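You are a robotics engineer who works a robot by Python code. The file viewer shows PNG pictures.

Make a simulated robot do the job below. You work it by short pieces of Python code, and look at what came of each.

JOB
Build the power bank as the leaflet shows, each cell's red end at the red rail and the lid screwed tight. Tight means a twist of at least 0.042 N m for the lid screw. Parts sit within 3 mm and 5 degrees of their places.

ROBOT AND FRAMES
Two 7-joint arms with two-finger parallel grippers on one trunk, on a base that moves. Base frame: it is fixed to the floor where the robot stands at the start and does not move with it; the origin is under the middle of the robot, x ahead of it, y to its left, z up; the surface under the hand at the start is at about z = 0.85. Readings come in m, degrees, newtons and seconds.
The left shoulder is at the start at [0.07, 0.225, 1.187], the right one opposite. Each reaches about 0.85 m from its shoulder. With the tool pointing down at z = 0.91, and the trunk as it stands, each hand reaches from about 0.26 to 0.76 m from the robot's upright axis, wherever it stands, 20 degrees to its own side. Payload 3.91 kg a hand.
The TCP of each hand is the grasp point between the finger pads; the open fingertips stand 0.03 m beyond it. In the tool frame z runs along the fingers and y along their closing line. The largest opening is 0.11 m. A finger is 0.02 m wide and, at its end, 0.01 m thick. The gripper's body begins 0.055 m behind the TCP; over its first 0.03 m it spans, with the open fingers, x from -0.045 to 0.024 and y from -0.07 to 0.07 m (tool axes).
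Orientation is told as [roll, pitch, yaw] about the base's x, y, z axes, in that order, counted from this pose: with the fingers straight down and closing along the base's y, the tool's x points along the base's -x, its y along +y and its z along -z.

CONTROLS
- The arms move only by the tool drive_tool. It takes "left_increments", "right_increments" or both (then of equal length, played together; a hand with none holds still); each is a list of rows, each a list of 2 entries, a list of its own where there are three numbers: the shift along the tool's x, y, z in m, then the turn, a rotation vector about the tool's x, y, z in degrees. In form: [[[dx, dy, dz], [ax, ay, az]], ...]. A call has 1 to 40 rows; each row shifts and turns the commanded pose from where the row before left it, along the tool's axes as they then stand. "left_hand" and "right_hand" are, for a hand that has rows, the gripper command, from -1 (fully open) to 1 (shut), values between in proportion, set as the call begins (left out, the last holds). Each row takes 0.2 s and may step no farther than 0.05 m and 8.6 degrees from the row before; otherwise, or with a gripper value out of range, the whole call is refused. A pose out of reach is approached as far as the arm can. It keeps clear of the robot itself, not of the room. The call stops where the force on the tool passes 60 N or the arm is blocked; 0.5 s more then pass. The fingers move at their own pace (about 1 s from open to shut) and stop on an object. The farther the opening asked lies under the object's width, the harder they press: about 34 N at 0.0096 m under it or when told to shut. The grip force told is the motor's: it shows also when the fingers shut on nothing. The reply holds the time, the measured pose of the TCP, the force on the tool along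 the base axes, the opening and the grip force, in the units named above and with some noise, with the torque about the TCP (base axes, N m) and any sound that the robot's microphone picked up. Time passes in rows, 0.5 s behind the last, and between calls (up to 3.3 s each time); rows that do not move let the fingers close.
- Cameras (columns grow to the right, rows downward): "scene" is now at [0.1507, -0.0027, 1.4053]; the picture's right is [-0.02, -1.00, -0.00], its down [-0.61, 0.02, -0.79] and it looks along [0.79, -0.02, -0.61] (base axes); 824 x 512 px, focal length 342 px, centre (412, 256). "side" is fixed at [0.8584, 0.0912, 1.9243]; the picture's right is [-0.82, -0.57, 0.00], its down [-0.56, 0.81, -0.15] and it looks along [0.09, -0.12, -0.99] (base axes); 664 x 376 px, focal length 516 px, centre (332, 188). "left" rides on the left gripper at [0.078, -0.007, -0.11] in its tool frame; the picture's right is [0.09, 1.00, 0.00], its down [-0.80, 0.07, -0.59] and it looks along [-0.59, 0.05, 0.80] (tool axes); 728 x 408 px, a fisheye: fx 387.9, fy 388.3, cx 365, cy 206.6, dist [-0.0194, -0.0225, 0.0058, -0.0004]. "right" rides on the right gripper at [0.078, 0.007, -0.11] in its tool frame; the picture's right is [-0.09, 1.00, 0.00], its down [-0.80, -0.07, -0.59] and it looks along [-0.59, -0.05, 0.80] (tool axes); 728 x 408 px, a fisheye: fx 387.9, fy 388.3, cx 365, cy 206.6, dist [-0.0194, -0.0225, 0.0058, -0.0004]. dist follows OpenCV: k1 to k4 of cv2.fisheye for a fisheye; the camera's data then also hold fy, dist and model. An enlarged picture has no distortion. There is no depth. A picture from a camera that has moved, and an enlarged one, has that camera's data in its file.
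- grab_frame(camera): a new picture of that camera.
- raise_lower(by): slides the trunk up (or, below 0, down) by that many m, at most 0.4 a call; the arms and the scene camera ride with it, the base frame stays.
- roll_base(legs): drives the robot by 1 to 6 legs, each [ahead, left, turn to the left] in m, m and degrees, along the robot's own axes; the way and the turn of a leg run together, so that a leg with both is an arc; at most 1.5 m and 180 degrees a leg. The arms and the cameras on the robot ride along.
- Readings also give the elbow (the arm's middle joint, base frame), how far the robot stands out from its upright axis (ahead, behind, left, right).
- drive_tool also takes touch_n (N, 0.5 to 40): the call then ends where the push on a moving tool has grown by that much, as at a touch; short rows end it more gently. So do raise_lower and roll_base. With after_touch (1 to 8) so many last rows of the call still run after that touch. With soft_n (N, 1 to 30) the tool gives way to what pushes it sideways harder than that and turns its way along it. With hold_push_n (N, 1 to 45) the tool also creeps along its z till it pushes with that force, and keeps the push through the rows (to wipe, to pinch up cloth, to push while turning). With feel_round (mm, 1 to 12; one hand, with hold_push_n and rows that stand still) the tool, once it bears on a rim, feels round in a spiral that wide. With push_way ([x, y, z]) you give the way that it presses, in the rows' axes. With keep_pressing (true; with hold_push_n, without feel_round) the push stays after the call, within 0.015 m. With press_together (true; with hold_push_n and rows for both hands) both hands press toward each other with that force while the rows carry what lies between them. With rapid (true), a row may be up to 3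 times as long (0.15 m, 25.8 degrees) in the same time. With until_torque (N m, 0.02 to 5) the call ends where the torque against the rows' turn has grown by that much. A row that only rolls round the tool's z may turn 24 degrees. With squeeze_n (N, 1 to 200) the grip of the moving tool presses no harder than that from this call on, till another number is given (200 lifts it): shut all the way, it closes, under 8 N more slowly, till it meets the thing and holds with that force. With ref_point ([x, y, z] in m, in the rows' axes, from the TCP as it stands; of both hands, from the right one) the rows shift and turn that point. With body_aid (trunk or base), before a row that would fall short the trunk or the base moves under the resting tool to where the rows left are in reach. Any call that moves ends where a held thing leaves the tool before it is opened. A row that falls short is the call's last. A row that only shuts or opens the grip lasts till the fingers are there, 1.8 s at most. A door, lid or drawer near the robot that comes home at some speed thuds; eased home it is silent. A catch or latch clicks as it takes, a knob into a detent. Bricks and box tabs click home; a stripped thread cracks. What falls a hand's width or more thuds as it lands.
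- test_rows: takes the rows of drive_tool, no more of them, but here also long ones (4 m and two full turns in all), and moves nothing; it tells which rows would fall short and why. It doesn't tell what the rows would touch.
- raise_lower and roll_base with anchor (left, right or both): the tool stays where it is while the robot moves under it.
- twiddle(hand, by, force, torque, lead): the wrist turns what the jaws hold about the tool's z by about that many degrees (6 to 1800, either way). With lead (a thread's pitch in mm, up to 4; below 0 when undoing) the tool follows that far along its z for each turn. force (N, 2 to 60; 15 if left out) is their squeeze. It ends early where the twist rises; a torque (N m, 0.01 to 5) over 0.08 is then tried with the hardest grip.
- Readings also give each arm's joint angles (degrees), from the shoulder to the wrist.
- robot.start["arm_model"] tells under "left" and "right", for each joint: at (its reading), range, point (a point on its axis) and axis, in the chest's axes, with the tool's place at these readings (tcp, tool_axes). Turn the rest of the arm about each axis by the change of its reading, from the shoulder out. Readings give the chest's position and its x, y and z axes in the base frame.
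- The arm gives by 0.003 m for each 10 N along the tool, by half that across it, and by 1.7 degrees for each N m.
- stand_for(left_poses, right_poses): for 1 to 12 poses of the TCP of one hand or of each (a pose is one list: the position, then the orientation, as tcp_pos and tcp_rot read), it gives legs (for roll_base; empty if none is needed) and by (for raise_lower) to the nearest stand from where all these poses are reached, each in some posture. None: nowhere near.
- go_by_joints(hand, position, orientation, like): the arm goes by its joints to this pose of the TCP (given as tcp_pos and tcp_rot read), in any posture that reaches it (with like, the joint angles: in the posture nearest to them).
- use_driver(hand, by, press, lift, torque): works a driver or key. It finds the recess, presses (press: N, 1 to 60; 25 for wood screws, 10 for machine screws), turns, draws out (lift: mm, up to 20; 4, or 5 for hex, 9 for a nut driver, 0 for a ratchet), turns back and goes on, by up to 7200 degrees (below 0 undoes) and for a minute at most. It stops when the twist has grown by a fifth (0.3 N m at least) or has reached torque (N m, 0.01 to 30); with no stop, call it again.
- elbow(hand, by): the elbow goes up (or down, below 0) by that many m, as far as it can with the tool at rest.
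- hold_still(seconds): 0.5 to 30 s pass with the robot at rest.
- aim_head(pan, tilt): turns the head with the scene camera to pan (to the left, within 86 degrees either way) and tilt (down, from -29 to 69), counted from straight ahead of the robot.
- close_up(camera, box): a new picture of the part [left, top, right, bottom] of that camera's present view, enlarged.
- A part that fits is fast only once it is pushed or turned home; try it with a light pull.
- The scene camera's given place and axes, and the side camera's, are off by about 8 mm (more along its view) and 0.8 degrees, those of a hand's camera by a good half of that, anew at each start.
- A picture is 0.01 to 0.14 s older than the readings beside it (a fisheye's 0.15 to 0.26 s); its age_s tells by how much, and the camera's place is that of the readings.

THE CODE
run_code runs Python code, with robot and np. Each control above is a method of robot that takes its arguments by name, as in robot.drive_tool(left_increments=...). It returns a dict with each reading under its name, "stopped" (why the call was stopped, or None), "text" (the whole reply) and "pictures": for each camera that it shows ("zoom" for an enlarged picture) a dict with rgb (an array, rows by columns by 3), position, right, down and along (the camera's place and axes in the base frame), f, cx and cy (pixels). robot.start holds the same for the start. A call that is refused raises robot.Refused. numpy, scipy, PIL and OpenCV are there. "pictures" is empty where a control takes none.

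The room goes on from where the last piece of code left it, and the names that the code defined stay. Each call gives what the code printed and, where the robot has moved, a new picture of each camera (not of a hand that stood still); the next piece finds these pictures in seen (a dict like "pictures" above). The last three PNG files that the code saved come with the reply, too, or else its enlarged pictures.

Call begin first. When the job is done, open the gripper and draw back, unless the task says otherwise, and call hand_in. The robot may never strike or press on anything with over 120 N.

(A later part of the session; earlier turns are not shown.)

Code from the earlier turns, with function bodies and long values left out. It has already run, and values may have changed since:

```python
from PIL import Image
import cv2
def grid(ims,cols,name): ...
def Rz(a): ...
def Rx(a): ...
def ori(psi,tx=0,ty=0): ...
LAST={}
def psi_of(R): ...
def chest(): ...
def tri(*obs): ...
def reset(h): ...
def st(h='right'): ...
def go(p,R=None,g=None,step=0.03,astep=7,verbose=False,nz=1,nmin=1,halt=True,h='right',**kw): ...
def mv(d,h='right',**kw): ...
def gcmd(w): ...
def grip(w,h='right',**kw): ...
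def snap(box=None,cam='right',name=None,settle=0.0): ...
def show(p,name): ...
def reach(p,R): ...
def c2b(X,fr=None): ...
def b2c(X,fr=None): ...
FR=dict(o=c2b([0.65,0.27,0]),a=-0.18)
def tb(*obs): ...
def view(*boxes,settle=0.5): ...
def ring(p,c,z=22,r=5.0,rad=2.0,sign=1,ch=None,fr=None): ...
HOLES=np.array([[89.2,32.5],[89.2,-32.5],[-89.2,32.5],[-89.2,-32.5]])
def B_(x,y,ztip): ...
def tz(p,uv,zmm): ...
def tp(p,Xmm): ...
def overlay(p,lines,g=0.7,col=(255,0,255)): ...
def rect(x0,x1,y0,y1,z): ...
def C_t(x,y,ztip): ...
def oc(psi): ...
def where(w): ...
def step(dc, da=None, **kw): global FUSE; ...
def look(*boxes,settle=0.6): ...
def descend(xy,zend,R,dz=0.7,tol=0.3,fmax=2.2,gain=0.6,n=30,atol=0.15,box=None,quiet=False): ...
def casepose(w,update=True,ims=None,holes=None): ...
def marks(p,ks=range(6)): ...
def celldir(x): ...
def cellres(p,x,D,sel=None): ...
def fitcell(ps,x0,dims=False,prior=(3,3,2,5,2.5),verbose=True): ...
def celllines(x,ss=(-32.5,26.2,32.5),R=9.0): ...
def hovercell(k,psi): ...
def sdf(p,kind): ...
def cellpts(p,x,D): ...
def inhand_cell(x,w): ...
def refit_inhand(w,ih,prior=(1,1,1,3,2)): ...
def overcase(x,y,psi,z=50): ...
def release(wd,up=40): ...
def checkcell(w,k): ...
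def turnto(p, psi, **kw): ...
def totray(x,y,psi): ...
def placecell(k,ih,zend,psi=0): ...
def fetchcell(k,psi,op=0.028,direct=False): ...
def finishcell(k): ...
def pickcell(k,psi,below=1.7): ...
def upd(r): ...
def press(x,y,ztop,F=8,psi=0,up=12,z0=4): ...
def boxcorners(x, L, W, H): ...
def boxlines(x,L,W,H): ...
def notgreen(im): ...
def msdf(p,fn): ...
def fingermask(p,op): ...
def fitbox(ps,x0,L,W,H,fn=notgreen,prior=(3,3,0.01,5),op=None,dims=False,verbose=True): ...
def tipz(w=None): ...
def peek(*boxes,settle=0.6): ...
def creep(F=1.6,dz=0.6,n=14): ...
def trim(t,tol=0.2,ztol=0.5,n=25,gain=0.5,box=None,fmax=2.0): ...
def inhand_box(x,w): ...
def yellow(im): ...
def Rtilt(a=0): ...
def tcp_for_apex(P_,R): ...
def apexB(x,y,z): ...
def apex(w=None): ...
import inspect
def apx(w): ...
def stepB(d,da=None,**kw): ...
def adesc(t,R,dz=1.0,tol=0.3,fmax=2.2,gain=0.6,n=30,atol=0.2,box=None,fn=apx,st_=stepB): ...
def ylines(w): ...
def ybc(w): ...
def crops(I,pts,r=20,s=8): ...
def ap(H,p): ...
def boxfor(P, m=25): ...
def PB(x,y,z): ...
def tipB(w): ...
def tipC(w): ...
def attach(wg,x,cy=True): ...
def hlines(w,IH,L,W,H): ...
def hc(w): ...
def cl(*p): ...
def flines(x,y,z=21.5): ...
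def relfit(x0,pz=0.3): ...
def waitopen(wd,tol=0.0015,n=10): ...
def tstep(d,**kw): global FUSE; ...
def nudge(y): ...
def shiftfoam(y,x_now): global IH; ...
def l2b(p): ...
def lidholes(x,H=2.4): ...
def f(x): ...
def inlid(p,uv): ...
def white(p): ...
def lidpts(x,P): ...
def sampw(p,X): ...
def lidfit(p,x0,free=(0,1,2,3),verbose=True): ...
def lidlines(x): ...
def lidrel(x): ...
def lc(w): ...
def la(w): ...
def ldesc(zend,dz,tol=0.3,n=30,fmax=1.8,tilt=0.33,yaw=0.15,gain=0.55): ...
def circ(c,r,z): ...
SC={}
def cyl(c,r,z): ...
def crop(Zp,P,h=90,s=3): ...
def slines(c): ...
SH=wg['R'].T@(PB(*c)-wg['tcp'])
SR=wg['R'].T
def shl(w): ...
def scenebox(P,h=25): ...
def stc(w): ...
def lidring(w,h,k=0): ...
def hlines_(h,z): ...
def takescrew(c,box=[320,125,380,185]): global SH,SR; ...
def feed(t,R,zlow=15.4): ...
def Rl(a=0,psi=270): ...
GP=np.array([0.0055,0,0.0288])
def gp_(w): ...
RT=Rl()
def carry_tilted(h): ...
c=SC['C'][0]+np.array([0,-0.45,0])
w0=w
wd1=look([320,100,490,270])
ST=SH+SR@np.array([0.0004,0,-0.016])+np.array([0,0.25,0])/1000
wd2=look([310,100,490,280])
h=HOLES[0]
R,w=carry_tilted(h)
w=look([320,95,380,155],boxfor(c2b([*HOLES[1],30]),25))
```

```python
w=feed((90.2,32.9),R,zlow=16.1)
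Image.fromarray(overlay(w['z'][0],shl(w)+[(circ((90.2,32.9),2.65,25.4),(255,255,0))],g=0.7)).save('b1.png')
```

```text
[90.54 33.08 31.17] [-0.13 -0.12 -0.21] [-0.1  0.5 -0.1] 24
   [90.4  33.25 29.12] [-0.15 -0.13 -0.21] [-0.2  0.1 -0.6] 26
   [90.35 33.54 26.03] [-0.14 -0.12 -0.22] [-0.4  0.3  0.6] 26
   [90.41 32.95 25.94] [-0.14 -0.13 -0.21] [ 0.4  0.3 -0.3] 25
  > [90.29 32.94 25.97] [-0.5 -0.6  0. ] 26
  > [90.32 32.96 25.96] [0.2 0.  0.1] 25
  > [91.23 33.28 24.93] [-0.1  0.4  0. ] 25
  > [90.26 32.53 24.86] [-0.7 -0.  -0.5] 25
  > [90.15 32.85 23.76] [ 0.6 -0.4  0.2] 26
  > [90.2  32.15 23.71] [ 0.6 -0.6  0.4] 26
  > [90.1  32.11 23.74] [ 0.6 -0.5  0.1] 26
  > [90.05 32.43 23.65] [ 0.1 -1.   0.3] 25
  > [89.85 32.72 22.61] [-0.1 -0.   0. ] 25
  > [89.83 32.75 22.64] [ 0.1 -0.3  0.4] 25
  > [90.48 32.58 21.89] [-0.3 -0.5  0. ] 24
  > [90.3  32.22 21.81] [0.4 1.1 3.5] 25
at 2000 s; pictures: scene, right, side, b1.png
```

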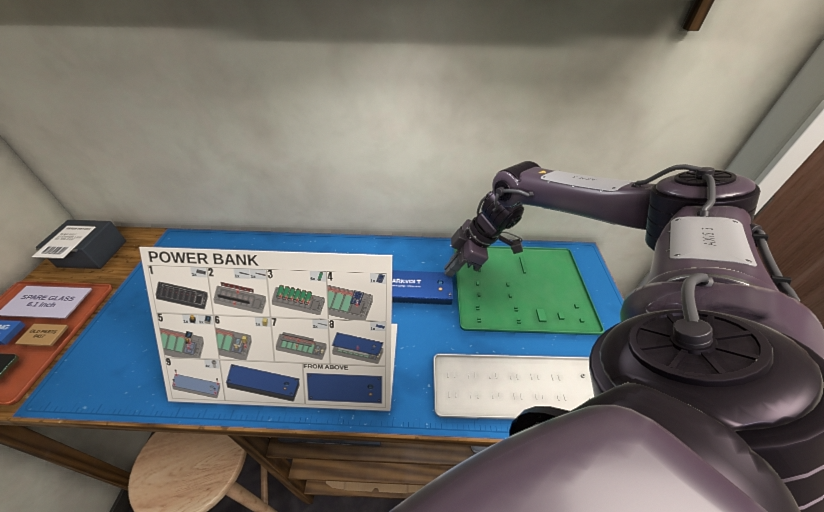

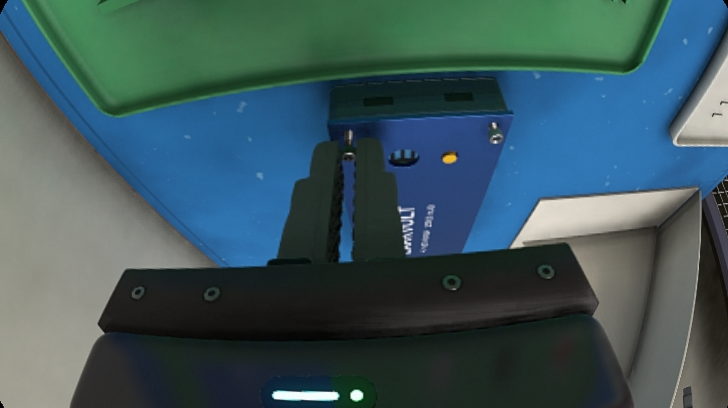

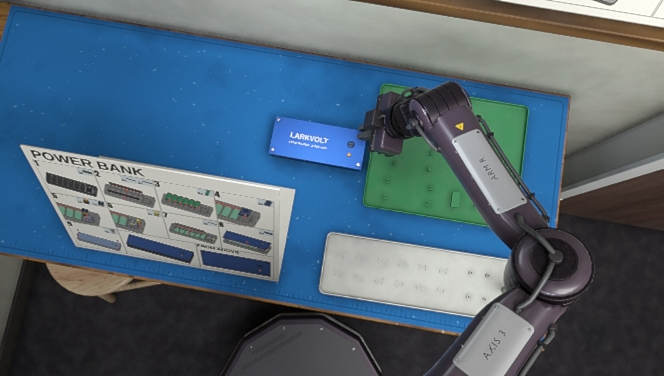

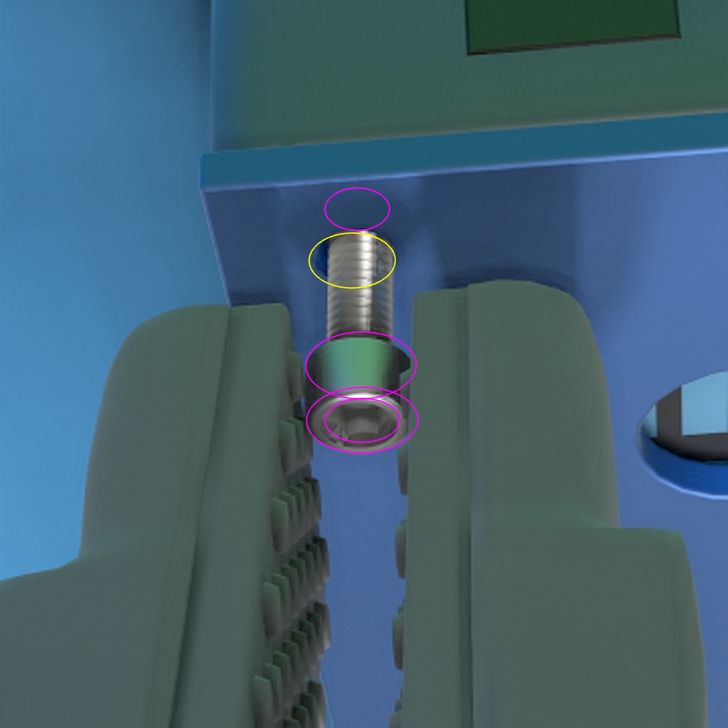

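```python
def feed2(t,zlow=16.1):
    for i in range(30):
        w=look([320,120,380,180],settle=0.8); c=stc(w); F=Rz(-FR['a'])@w['F']; print('  >',np.round(c,2),np.round(F,1),w['n'])
        if F[2]>2.0 or c[2]<zlow or not w['ok']: break
        e=np.array(t)-c[:2]; d=np.zeros(3)
        for k in (0,1):
            if abs(F[k])>1.5 and c[2]<25: d[k]=0.3*np.sign(F[k])
            elif abs(e[k])>0.2: d[k]=0.45*e[k]
        d[2]=-0.7 if (np.abs(e).max()<0.35 or c[2]<21) and np.abs(F[:2]).max()<2.2 else 0
        step(d)
    return w
step([0,0.55,1.1])
w=feed2((90.2,32.95))
Image.fromarray(overlay(w['z'][0],shl(w)+[(circ((90.2,32.9),2.65,25.4),(255,255,0))],g=0.7)).save('b0.png')
```

```text
> [89.85 33.48 22.49] [0.8 0.8 0. ] 24
  > [89.76 33.49 22.47] [-0.5 -0.6  0.2] 25
  > [89.75 32.8  21.38] [ 0.   0.5 -0.2] 24
  > [90.64 33.16 22.33] [ 0.1 -0.4 -0.5] 27
  > [90.42 33.45 22.27] [-0.5  0.8  0.4] 24
  > [90.52 33.43 22.25] [-0.   0.7  0.5] 26
  > [90.51 32.69 22.15] [-0.   0.1  1. ] 24
  > [90.01 32.93 21.08] [-0.6 -0.2 -0.1] 25
  > [89.84 33.19 19.88] [-0.4 -0.5  0.7] 25
  > [90.13 32.82 19.95] [-1.7  0.7  1.2] 23
  > [90.2  32.82 18.81] [-0.2 -0.8  0.3] 24
  > [90.1  32.98 18.88] [-0.3 -0.3 -1. ] 24
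  > [89.88 32.71 17.68] [ 0.4 -0.6  0.1] 24
  > [89.82 32.69 17.69] [ 0.2  0.9 -0.1] 26
  > [90.21 32.75 16.36] [-1.4 -1.  -1.7] 23
  > [90.21 32.79 16.33] [ 0.2 -0.3  3.3] 24
at 2022 s; pictures: scene, right, side, b0.png
```

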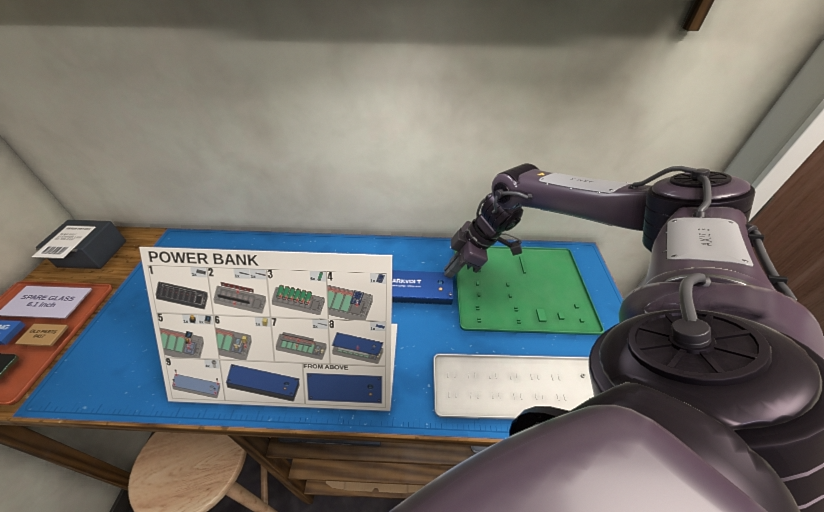

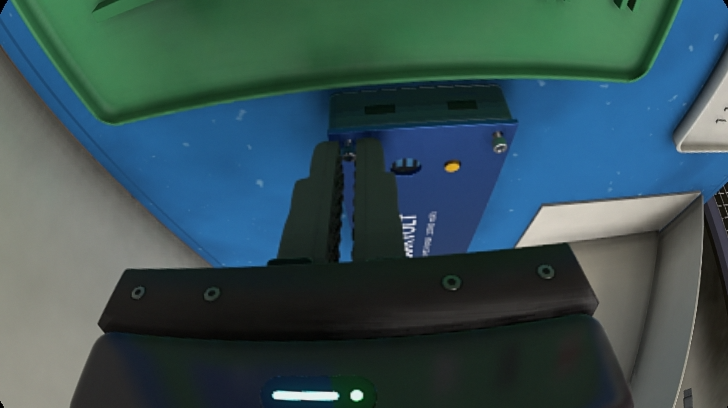

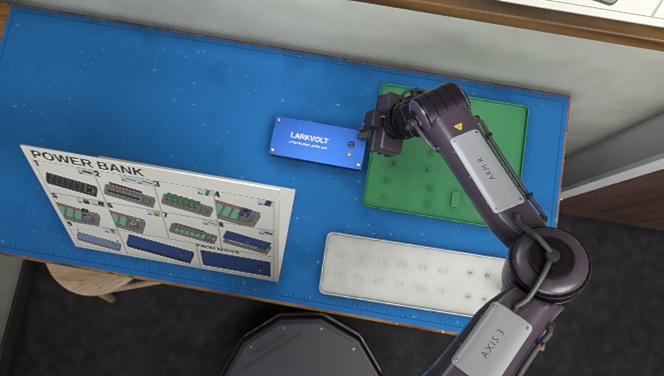

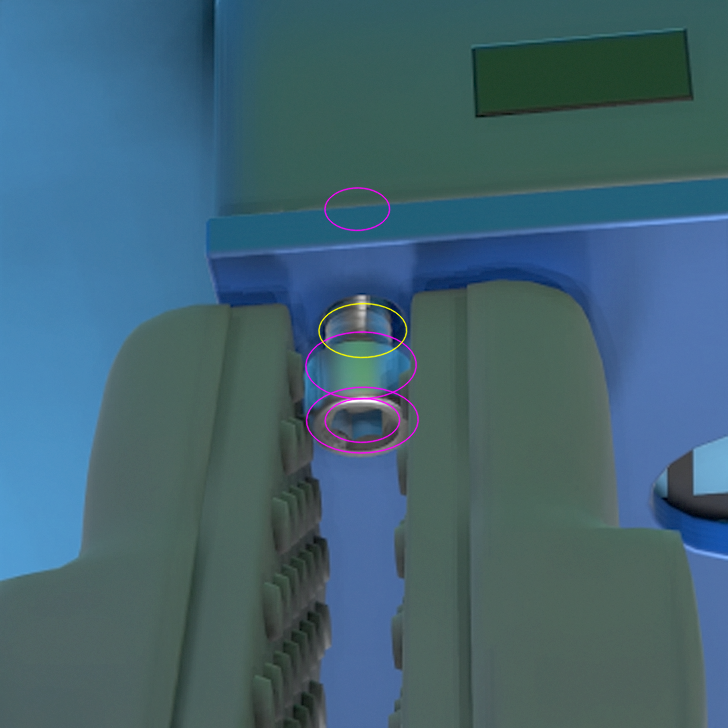

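```python
step([0,0,0.5]); grip(0.014,squeeze_n=40); upd(robot.hold_still(seconds=1.0)); print(LAST['right_opening'])
mv([0,0,10],step=0.002); mv([0,0,25],step=0.006,g=gcmd(0.10))
go(C_t(90,0,75),oc(90),step=0.012,astep=3)
VH=[]
def headviews(xyz,psi,idx):
    go(C_t(*xyz),oc(psi)); w=look(*[boxfor(c2b([*HOLES[i],31]),22) for i in idx]); w['idx']=idx; VH.append(w); print(w['n']); return w
headviews((40,0,50),90,[0,1]); headviews((-60,0,50),90,[2,3])
go(C_t(0,0,70),oc(180)); go(C_t(0,0,70),oc(270))
headviews((-40,0,50),270,[2,3]); headviews((65,0,50),270,[0,1])
ims=[]
for w in VH:
    for z,i in zip(w['z'],w['idx']):
        p=crop(z,c2b([*HOLES[i],31]),h=90,s=2); ims.append(overlay(p,hlines_(HOLES[i]+[0.8,0.2],32.3),g=0.7)); cv2.putText(ims[-1],str(i),(5,20),0,0.7,(255,255,0),2)
grid(ims,4,'b1.png')
```

```text
0.0139
19
26
26
27
at 2046 s; pictures: scene, right, side, b1.png
```

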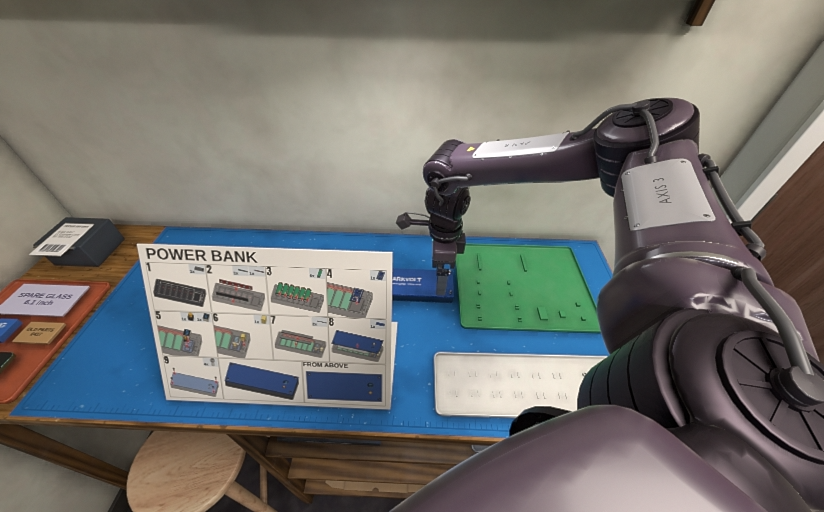

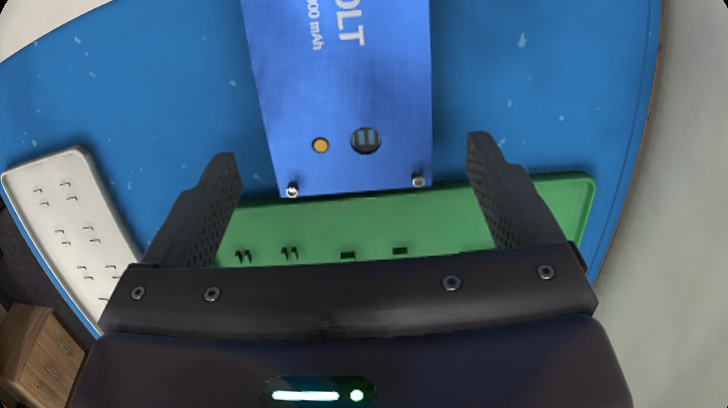

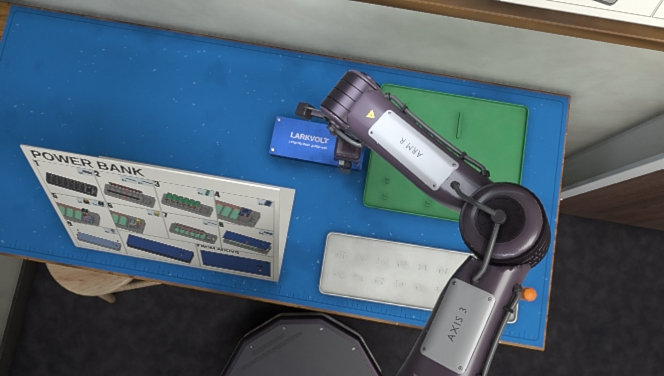

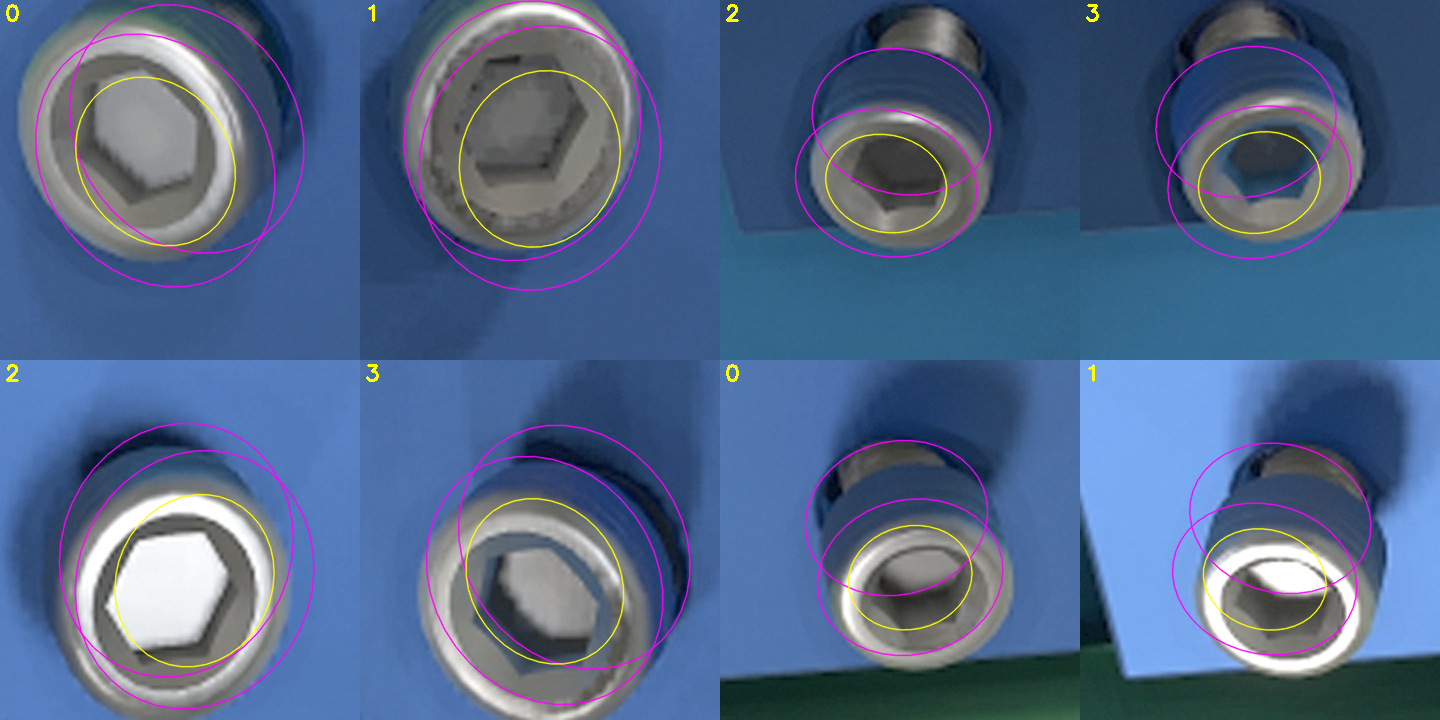

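```python
cps={}
for k,w in enumerate(VH):
    for z,i in zip(w['z'],w['idx']): cps[(k//2,i)]=crop(z,c2b([*HOLES[i],31]),h=90,s=2)
px={(0,0):(133,140),(0,1):(162,137),(0,2):(180,176),(0,3):(190,172),(1,2):(175,242),(1,3):(173,252),(1,0):(202,238),(1,1):(202,250)}
HD=[]
for i in range(4):
    X,e=tri((cps[(0,i)],px[(0,i)]),(cps[(1,i)],px[(1,i)])); HD.append(b2c(X)); print(i,np.round(b2c(X),2),e)
HD=np.array(HD)
def refit(B2,A_=HOLES):
    a0=A_-A_.mean(0);b0=B2-B2.mean(0); th=np.arctan2((a0[:,0]*b0[:,1]-a0[:,1]*b0[:,0]).sum(),(a0*b0).sum())
    R2=Rz(np.degrees(th))[:2,:2]; t=B2.mean(0)-R2@A_.mean(0); print('shift',t,np.degrees(th),np.round(B2-A_@R2.T-t,2).tolist())
    FR['o']=c2b([t[0],t[1],0]); FR['a']+=np.degrees(th)
refit(HD[:,:2]); print(FR,chest()[0])
print(tb((wd1['z'][0],(362,432)),(wd2['z'][0],(1101-728,548))))
```

```text
0 [90.68 33.08 32.62] [0. 0.]
1 [ 90.77 -31.71  33.19] [0.01 0.01]
2 [-87.96  32.11  32.5 ] [0.03 0.03]
3 [-87.72 -32.68  32.68] [0.05 0.05]
shift [1.4431 0.2011] 0.2934896698339874 [[0.21, -0.07], [-0.03, 0.13], [-0.04, -0.14], [-0.13, 0.08]]
{'o': array([-0.5165,  0.3364,  0.8527]), 'a': np.float64(0.1460657784867821)} [-0.4652 -0.3213  1.3064]
(array([-89.6, 107.5,  47.7]), array([0.4, 0.4]))
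at 2046 s; pictures: none, as the robot has not moved
```

```python
go(B_(-330,250,90),ori(270))
r=upd(robot.raise_lower(by=0.07)); reset('right'); reset('left'); st(); print(chest()[0],LAST['right_elbow'])
for P in [(-170,108,180),(-110,60,180),(-110,160,180),(-91,108,95),(-91,108,165)]: print(P,[reach(B_(*P),ori(ps)) for ps in (270,225,180)])
for h in HOLES: print(h,[reach(C_t(h[0],h[1],z),oc(270)) for z in (120,150)])
zs=snap([490,265,560,320],'side'); show(zs,'b0.png')
```

```text
R p [-334.2  248.4 1041.6] rd [0. 0. 0.] rot [ -0.1  -0.1 -90. ] F [ 0.6  0.2 -0.1] open 100.3 grip 0.0 q [ 105   93 -119  106  -77   -5 -126]
[-0.4642 -0.3231  1.383 ] [0.5536, -0.0417, 1.3744]
(-170, 108, 180) [(12, 127), (12, 127), (12, 127)]
(-110, 60, 180) [(-5, 124), (5, 129), (5, 129)]
(-110, 160, 180) [(15, 110), (15, 110), (15, 110)]
(-91, 108, 95) [(25, 112), (25, 112), (25, 112)]
(-91, 108, 165) [(-24, 108), (11, 118), (11, 118)]
[89.2 32.5] [(20, 68), (18, 71)]
[ 89.2 -32.5] [(20, 87), (16, 89)]
[-89.2  32.5] [(20, 43), (18, 46)]
[-89.2 -32.5] [(21, 67), (20, 71)]
at 2049 s; pictures: scene, right, left, side, b0.png
```

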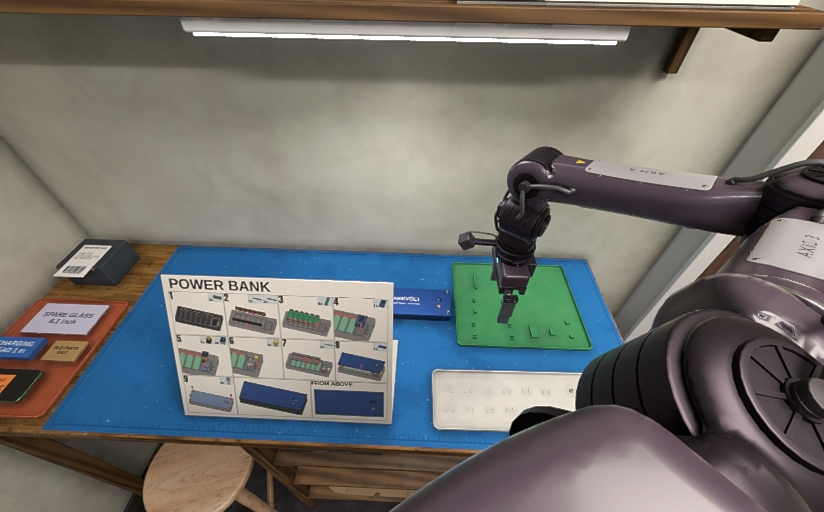

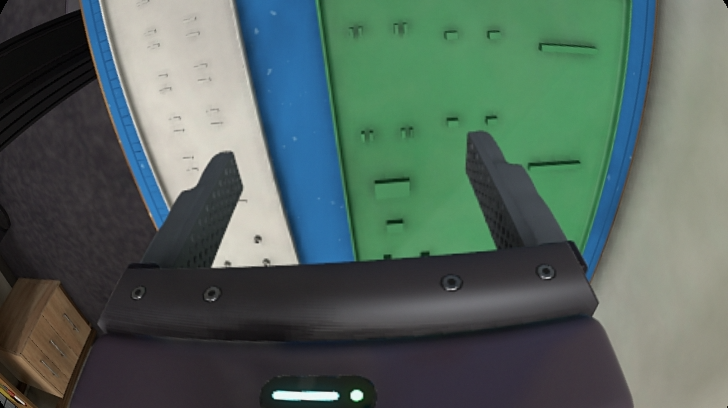

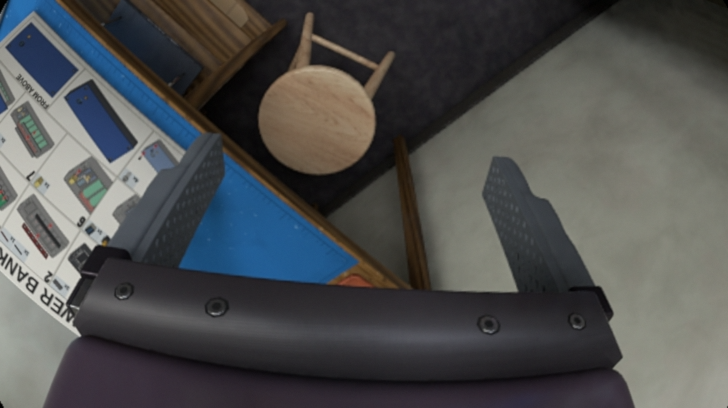

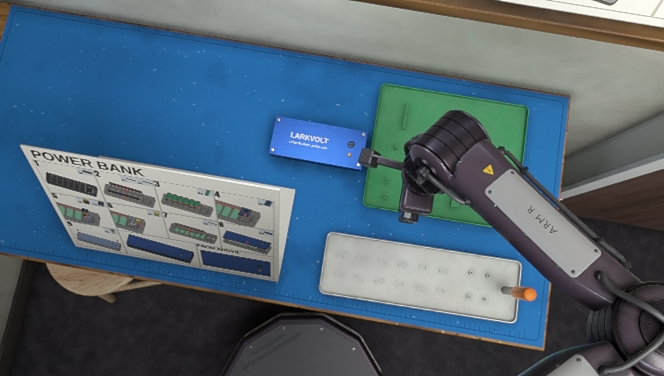

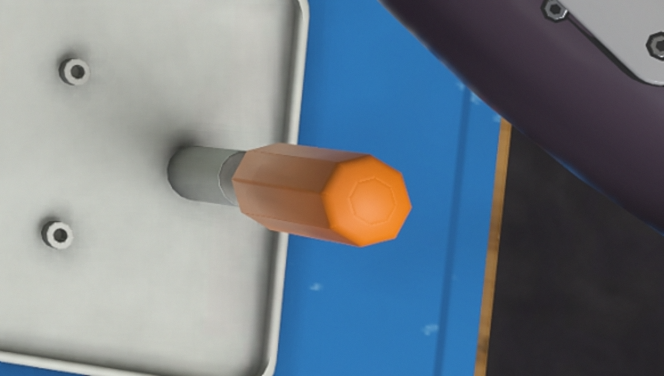

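```python
RD=ori(202.5)
go(B_(-200,190,180),RD,verbose=True)
VD=[]
DP=np.array([PB(-91,108,153),PB(-91,108,48),PB(-91,108,4)])
for xyz in [(-135,110,180),(-60,150,180),(-95,118,178)]:
    go(B_(*xyz),RD); st()
    w=look(boxfor(DP,40)); VD.append(w); print(w['n'],np.round(tipB(w),1),np.round((w['t0'][0]-w['tcp'])*1000,1))
grid([overlay(w['z'][0],[DP],g=0.9) for w in VD],2,'b1.png')
```

```text
R p [-199.5  190.  1062.6] rd [0.8 0.  0.9] rot [-0.07  0.01 -0.04] F [ 0.5 -1.3 -0.6] open 100.3 grip 0.1 q [ 72 119 -92 115 -70   1 -75]
R p [-134.7  109.7 1061.7] rd [ 0.8 -0.8 -0.8] rot [ 0.02  0.02 -0.01] F [-0.2 -0.1 -0.8] open 100.3 grip 0.1 q [ 71 138 -99 123 -64   0 -88]
4 [-134.7  109.   178.5] [0.  0.6 1.1]
R p [ -60.   150.  1062.1] rd [ 1.6 -1.5  0.9] rot [-0.01  0.    0.  ] F [-0.7 -0.6 -0.5] open 100.3 grip 0.0 q [ 69 134 -98 106 -63   8 -99]
7 [-60.  148.8 180.4] [ 0.1  1.2 -0.4]
R p [ -95.   118.  1060.1] rd [0.  0.9 0.7] rot [-0.  0. -0.] F [0.5 0.4 0. ] open 100.3 grip 0.0 q [ 69 138 -99 116 -63   4 -94]
4 [-95.1 118.6 178.6] [ 0.1 -0.5 -0.5]
at 2058 s; pictures: scene, right, side, b1.png
```

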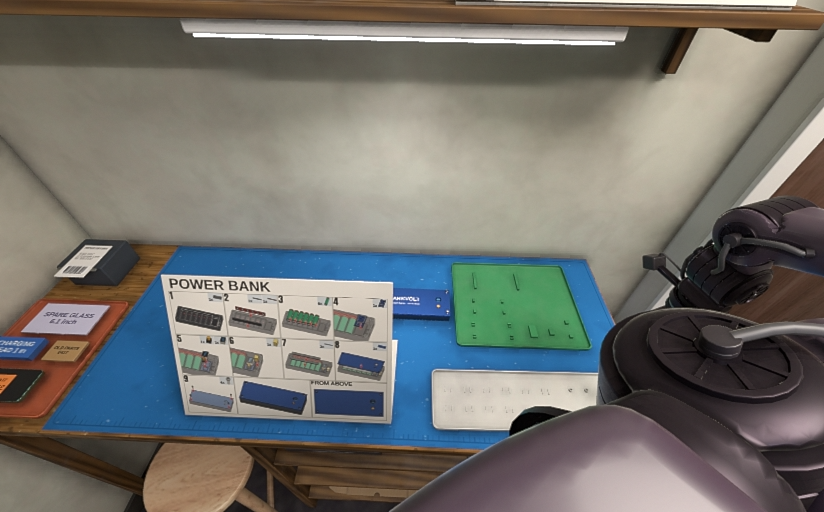

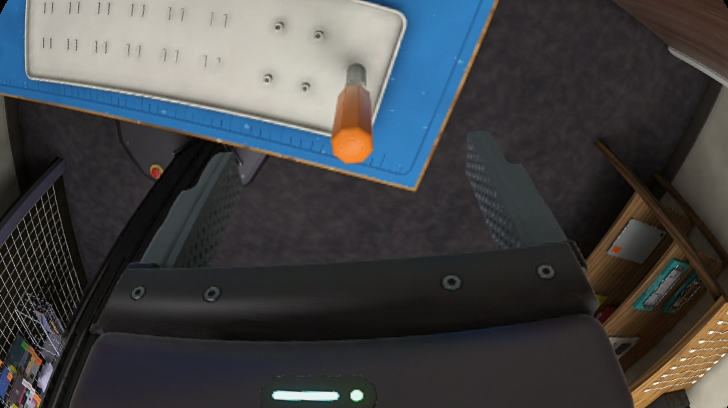

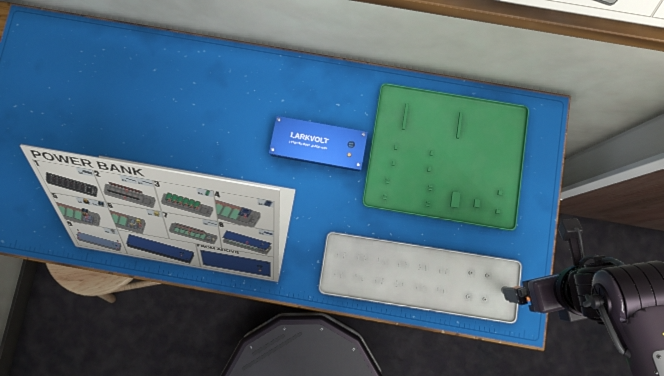

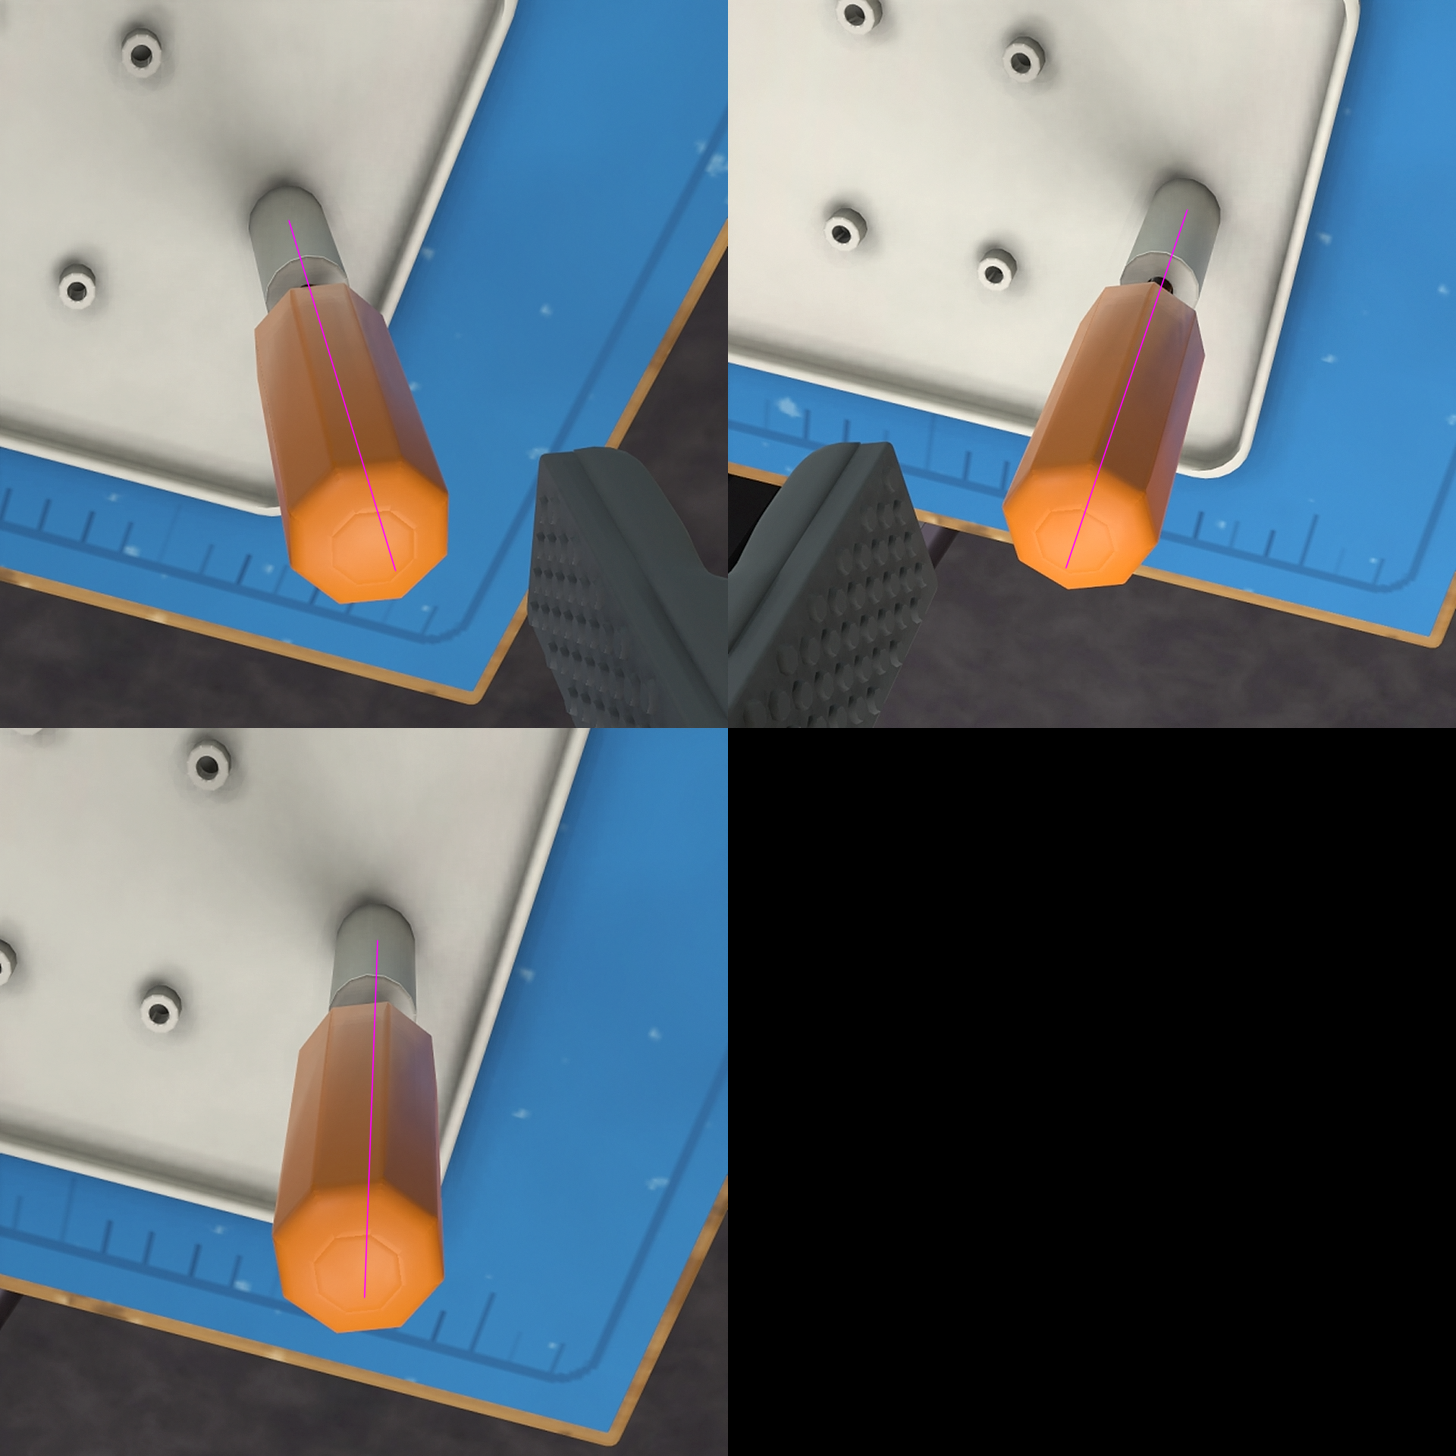

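```python
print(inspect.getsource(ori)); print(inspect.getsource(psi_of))
import types
mine=set('G TT T0 H7 H8 P8 X U A b s R R1 R2 RL RT RF RP RY Z0 Z1 Z2 V F F1 F2 f f1 f2 SH SR ST SC SG GP HP HT HD LH LID L_ Ls pk cl circ cyl crop crops ap la lc lt lx hc IH YB YR DP RD white attach PB Hh T_ I7 I8 VS VV VH VD VL a c d e h r x w'.split())
for k,v in list(globals().items()):
    if isinstance(v,types.FunctionType) and v.__code__.co_filename.startswith('code') and int(v.__code__.co_filename[4:])<100:
        names=set(v.__code__.co_names)
        for cc in v.__code__.co_consts:
            if isinstance(cc,types.CodeType): names|=set(cc.co_names)
        u=(names&mine)-{'T','x','A','r','c','e','f'}
        if u: print(k,v.__code__.co_filename,u)
```

```text
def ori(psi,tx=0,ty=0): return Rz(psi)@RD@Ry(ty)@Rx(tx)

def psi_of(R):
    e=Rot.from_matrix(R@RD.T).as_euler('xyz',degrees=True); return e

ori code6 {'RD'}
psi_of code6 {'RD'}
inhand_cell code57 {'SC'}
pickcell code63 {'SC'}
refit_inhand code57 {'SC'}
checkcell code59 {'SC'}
at 2058 s; pictures: none, as the robot has not moved
```

```python
RDRV=RD.copy(); RD=Rz(-202.5)@RDRV; print(np.round(RD,3)); st()
D0,D1,D2=[w['z'][0] for w in VD]
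print('top',tb((D0,(371,544)),(D1,(1077-728,539)),(D2,(358,1272-728))))
# octagon shoulder vertices (far pair and near pair)
print(tb((D0,(341,604)),(D1,(1071-728,589)),(D2,(339,1332-728))), tb((D0,(406,598)),(D1,(1127-728,584)),(D2,(402,1326-728))))
print(tb((D0,(337,465)),(D1,(1040-728,467)),(D2,(318,1187-728))), tb((D0,(400,459)),(D1,(1097-728,461)),(D2,(382,1182-728))))
print('handle bottom',tb((D0,(290,289)),(D1,(1106-728,287)),(D2,(329,1008-728))), tb((D0,(347,283)),(D1,(1153-728,283)),(D2,(388,1002-728))))
print('sleeves',tb((D0,(141,55)),(D1,(1023-728,62)),(D2,(207,767-728))),tb((D0,(76,291)),(D1,(995-728,273)),(D2,(160,1012-728))))
```

```text
[[-0. -1.  0.]
 [-1.  0.  0.]
 [ 0.  0. -1.]]
R p [ -95.1  118.6 1060.6] rd [ 0.1 -0.   0.4] rot [  -0.01    0.   -157.5 ] F [0.6 1.1 0.2] open 100.3 grip 0.0 q [ 69 138 -99 116 -63   4 -94]
top (array([-91.1, 104.7, 140.1]), array([0.07, 0.01, 0.08]))
(array([-90.6,  93.5, 137.4]), array([0.17, 0.02, 0.14])) (array([-82.5,  97.5, 138.2]), array([0.2 , 0.14, 0.29]))
(array([-98.9, 112.6, 135.7]), array([0.08, 0.05, 0.12])) (array([-91.1, 115.8, 135.3]), array([0.14, 0.14, 0.24]))
handle bottom (array([-100. ,  114.1,   70.6]), array([0.21, 0.19, 0.38])) (array([-91.6, 118.7,  73.2]), array([0.05, 0.05, 0.09]))
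sleeves (array([-130.8,  129.7,    7.5]), array([0.07, 0.09, 0.14])) (array([-129.6,   81.7,    7.7]), array([0.26, 0.11, 0.23]))
at 2058 s; pictures: none, as the robot has not moved
```

```python
RG=Rx(1.5)@RDRV; print(RG[:,2])
DTOP=PB(-91.1,104.7,141.3)
def ondrv(d): return DTOP+RG[:,2]*d/1000
go(ondrv(-55),RG,g=gcmd(0.05),step=0.01); wa=look([300,90,420,210]); print(wa['n'],(wa['R'].T@(DTOP-wa['tcp']))*1000)
go(ondrv(-15),RG,step=0.006,touch_n=4); wb=look([295,110,415,230]); print(wb['n'],(wb['R'].T@(DTOP-wb['tcp']))*1000)
def dl(): 
    o=[np.array([DTOP,ondrv(137)])]
    th=np.radians(np.arange(9)*45)
    for r_,d_ in[(5.9,0),(11.6,4.5)]: o.append(ondrv(d_)+np.c_[r_*np.cos(th),r_*np.sin(th),0*th]@Rx(1.5).T/1000)
    return o
grid([overlay(w['z'][0],dl(),g=1,col=(0,255,255)) for w in (wa,wb)],2,'b0.png')
```

```text
[ 0.      0.0262 -0.9997]
  loc: too few
0 [-0.0183  0.012  55.0035]
  loc: too few
0 [-0.0011 -0.0164 15.0345]
at 2063 s; pictures: scene, right, side, b0.png
```

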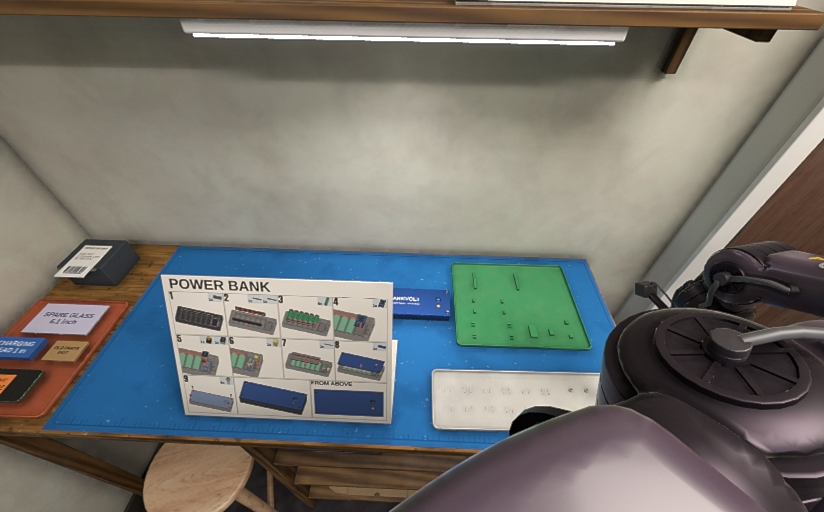

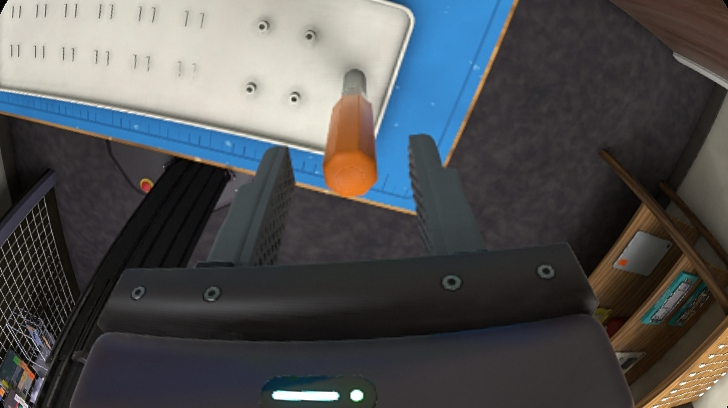

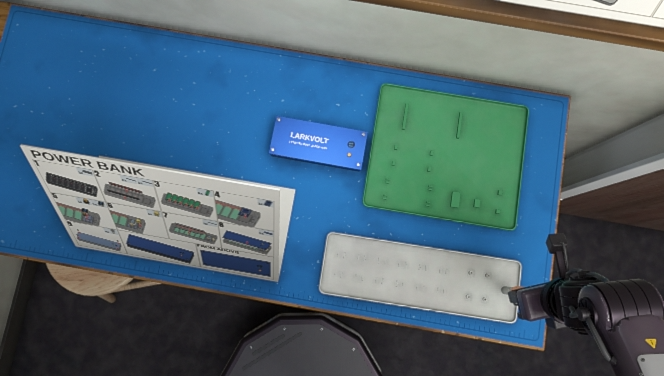

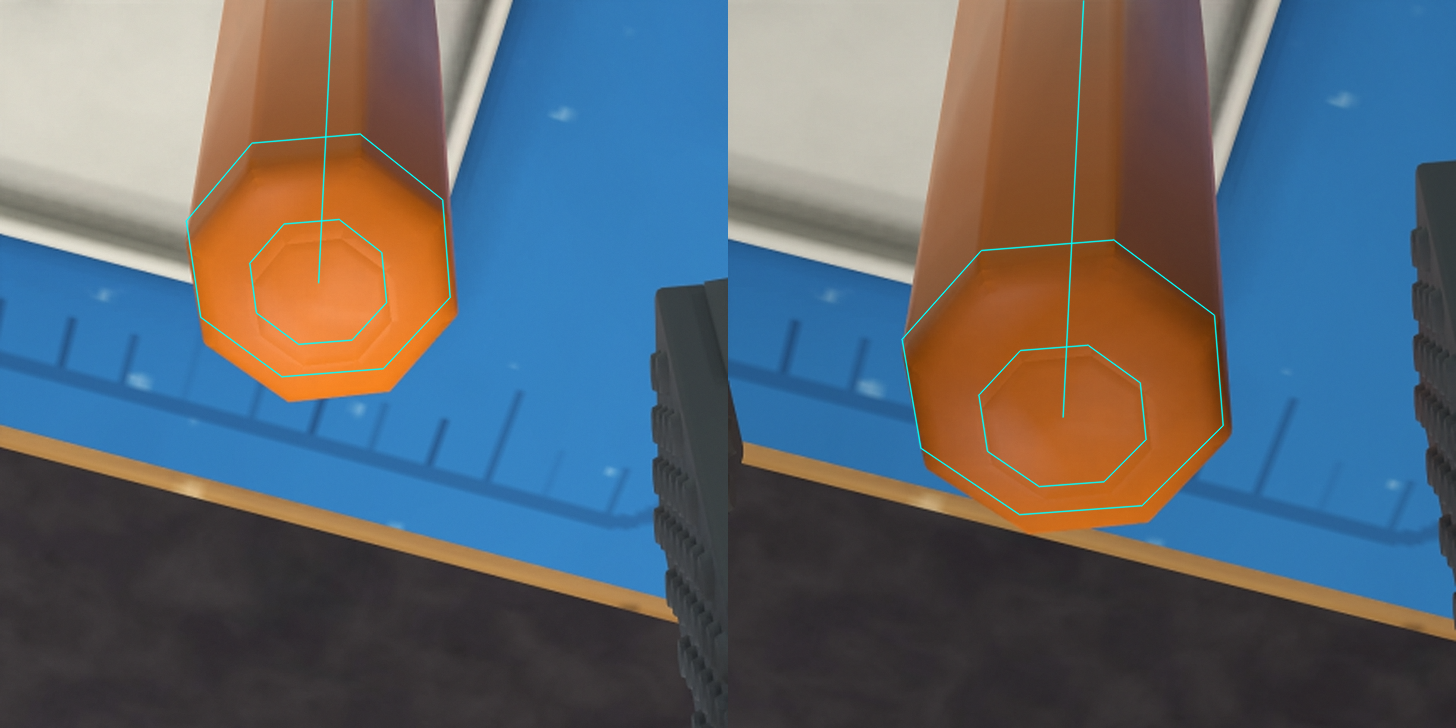

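```python
go(ondrv(30)+RG@[-0.0007,0.0002,0],RG,step=0.005,touch_n=4,g=gcmd(0.032),verbose=True); upd(robot.hold_still(seconds=1.5))
wc=look([240,50,470,280],[300,190,400,290]); print(wc['n'],(wc['R'].T@(DTOP-wc['tcp']))*1000,LAST['right_opening'])
grid([overlay(z,dl(),g=1,col=(0,255,255)) for z in wc['z']],2,'b1.png')
```

```text
R p [-90.6 105.  964. ] rd [ 0.4  1.9 -0.7] rot [  -1.38    0.57 -157.51] F [ 0.  -0.1  0.6] open 31.6 grip 0.1 q [  76  132 -120  109  -47   -4  -98]
  loc: too few
0 [  0.6645  -0.2173 -30.0168] 0.0316
at 2067 s; pictures: scene, right, side, b1.png
```

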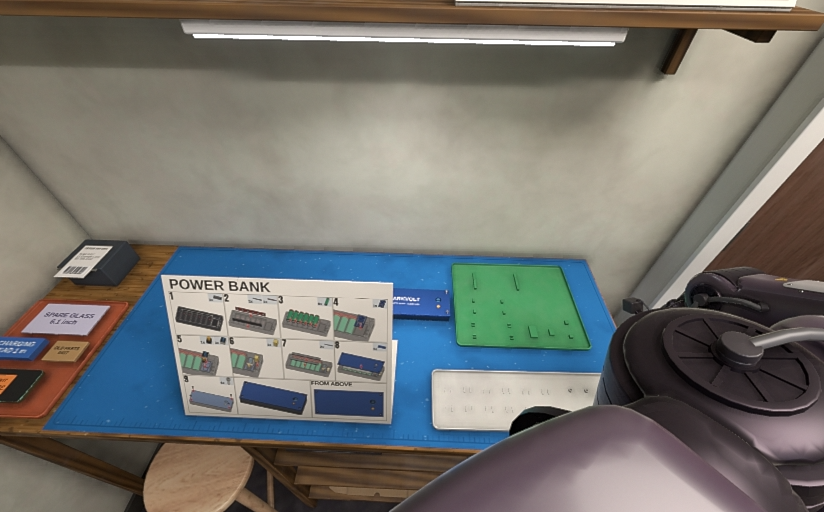

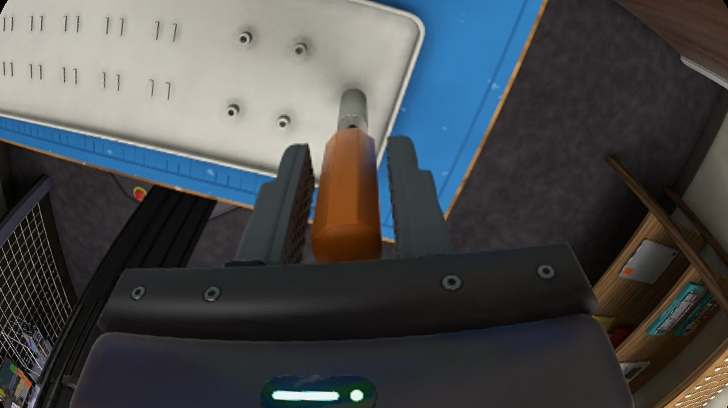

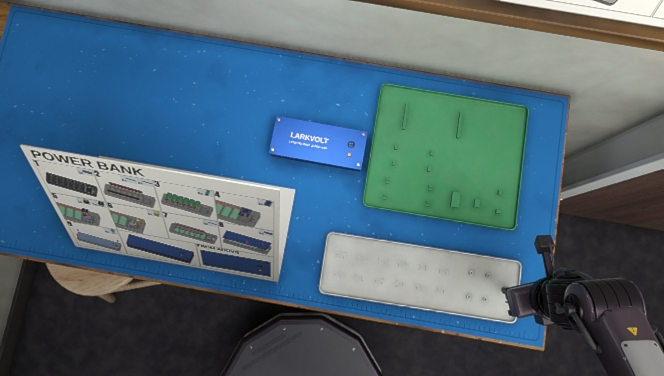

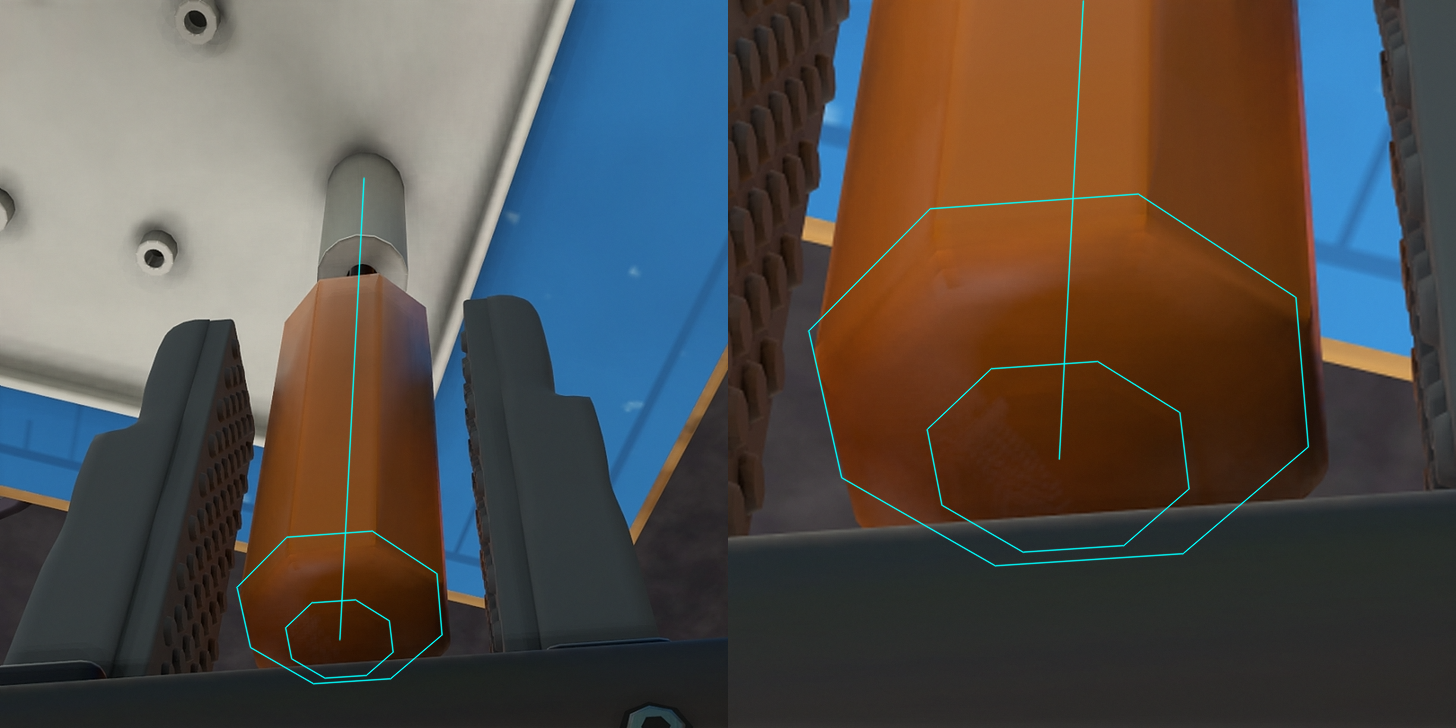

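```python
tstep([-1.1,0.2,0])
wc=view([240,50,470,280],[300,190,400,290])
def axl(w,z0=-30,z1=107.3):
    P=lambda v: w['tcp']+(np.array(v,float)/1000)@w['R'].T
    th=np.radians(np.arange(9)*45+22.5); t2=np.linspace(0,2*np.pi,41)
    return [P([[0,0,z0],[0,0,z1]]),P(np.c_[11.7*np.cos(th),11.7*np.sin(th),0*th+z0+4.3]),P(np.c_[8.2*np.cos(t2),8.2*np.sin(t2),0*t2+z1]),P(np.c_[8.2*np.cos(t2),8.2*np.sin(t2),0*t2+z1-44])]
grid([overlay(z,axl(wc),g=0.9,col=(0,255,255)) for z in wc['z']],2,'b0.png')
```

```text
at 2068 s; pictures: scene, side, b0.png
```

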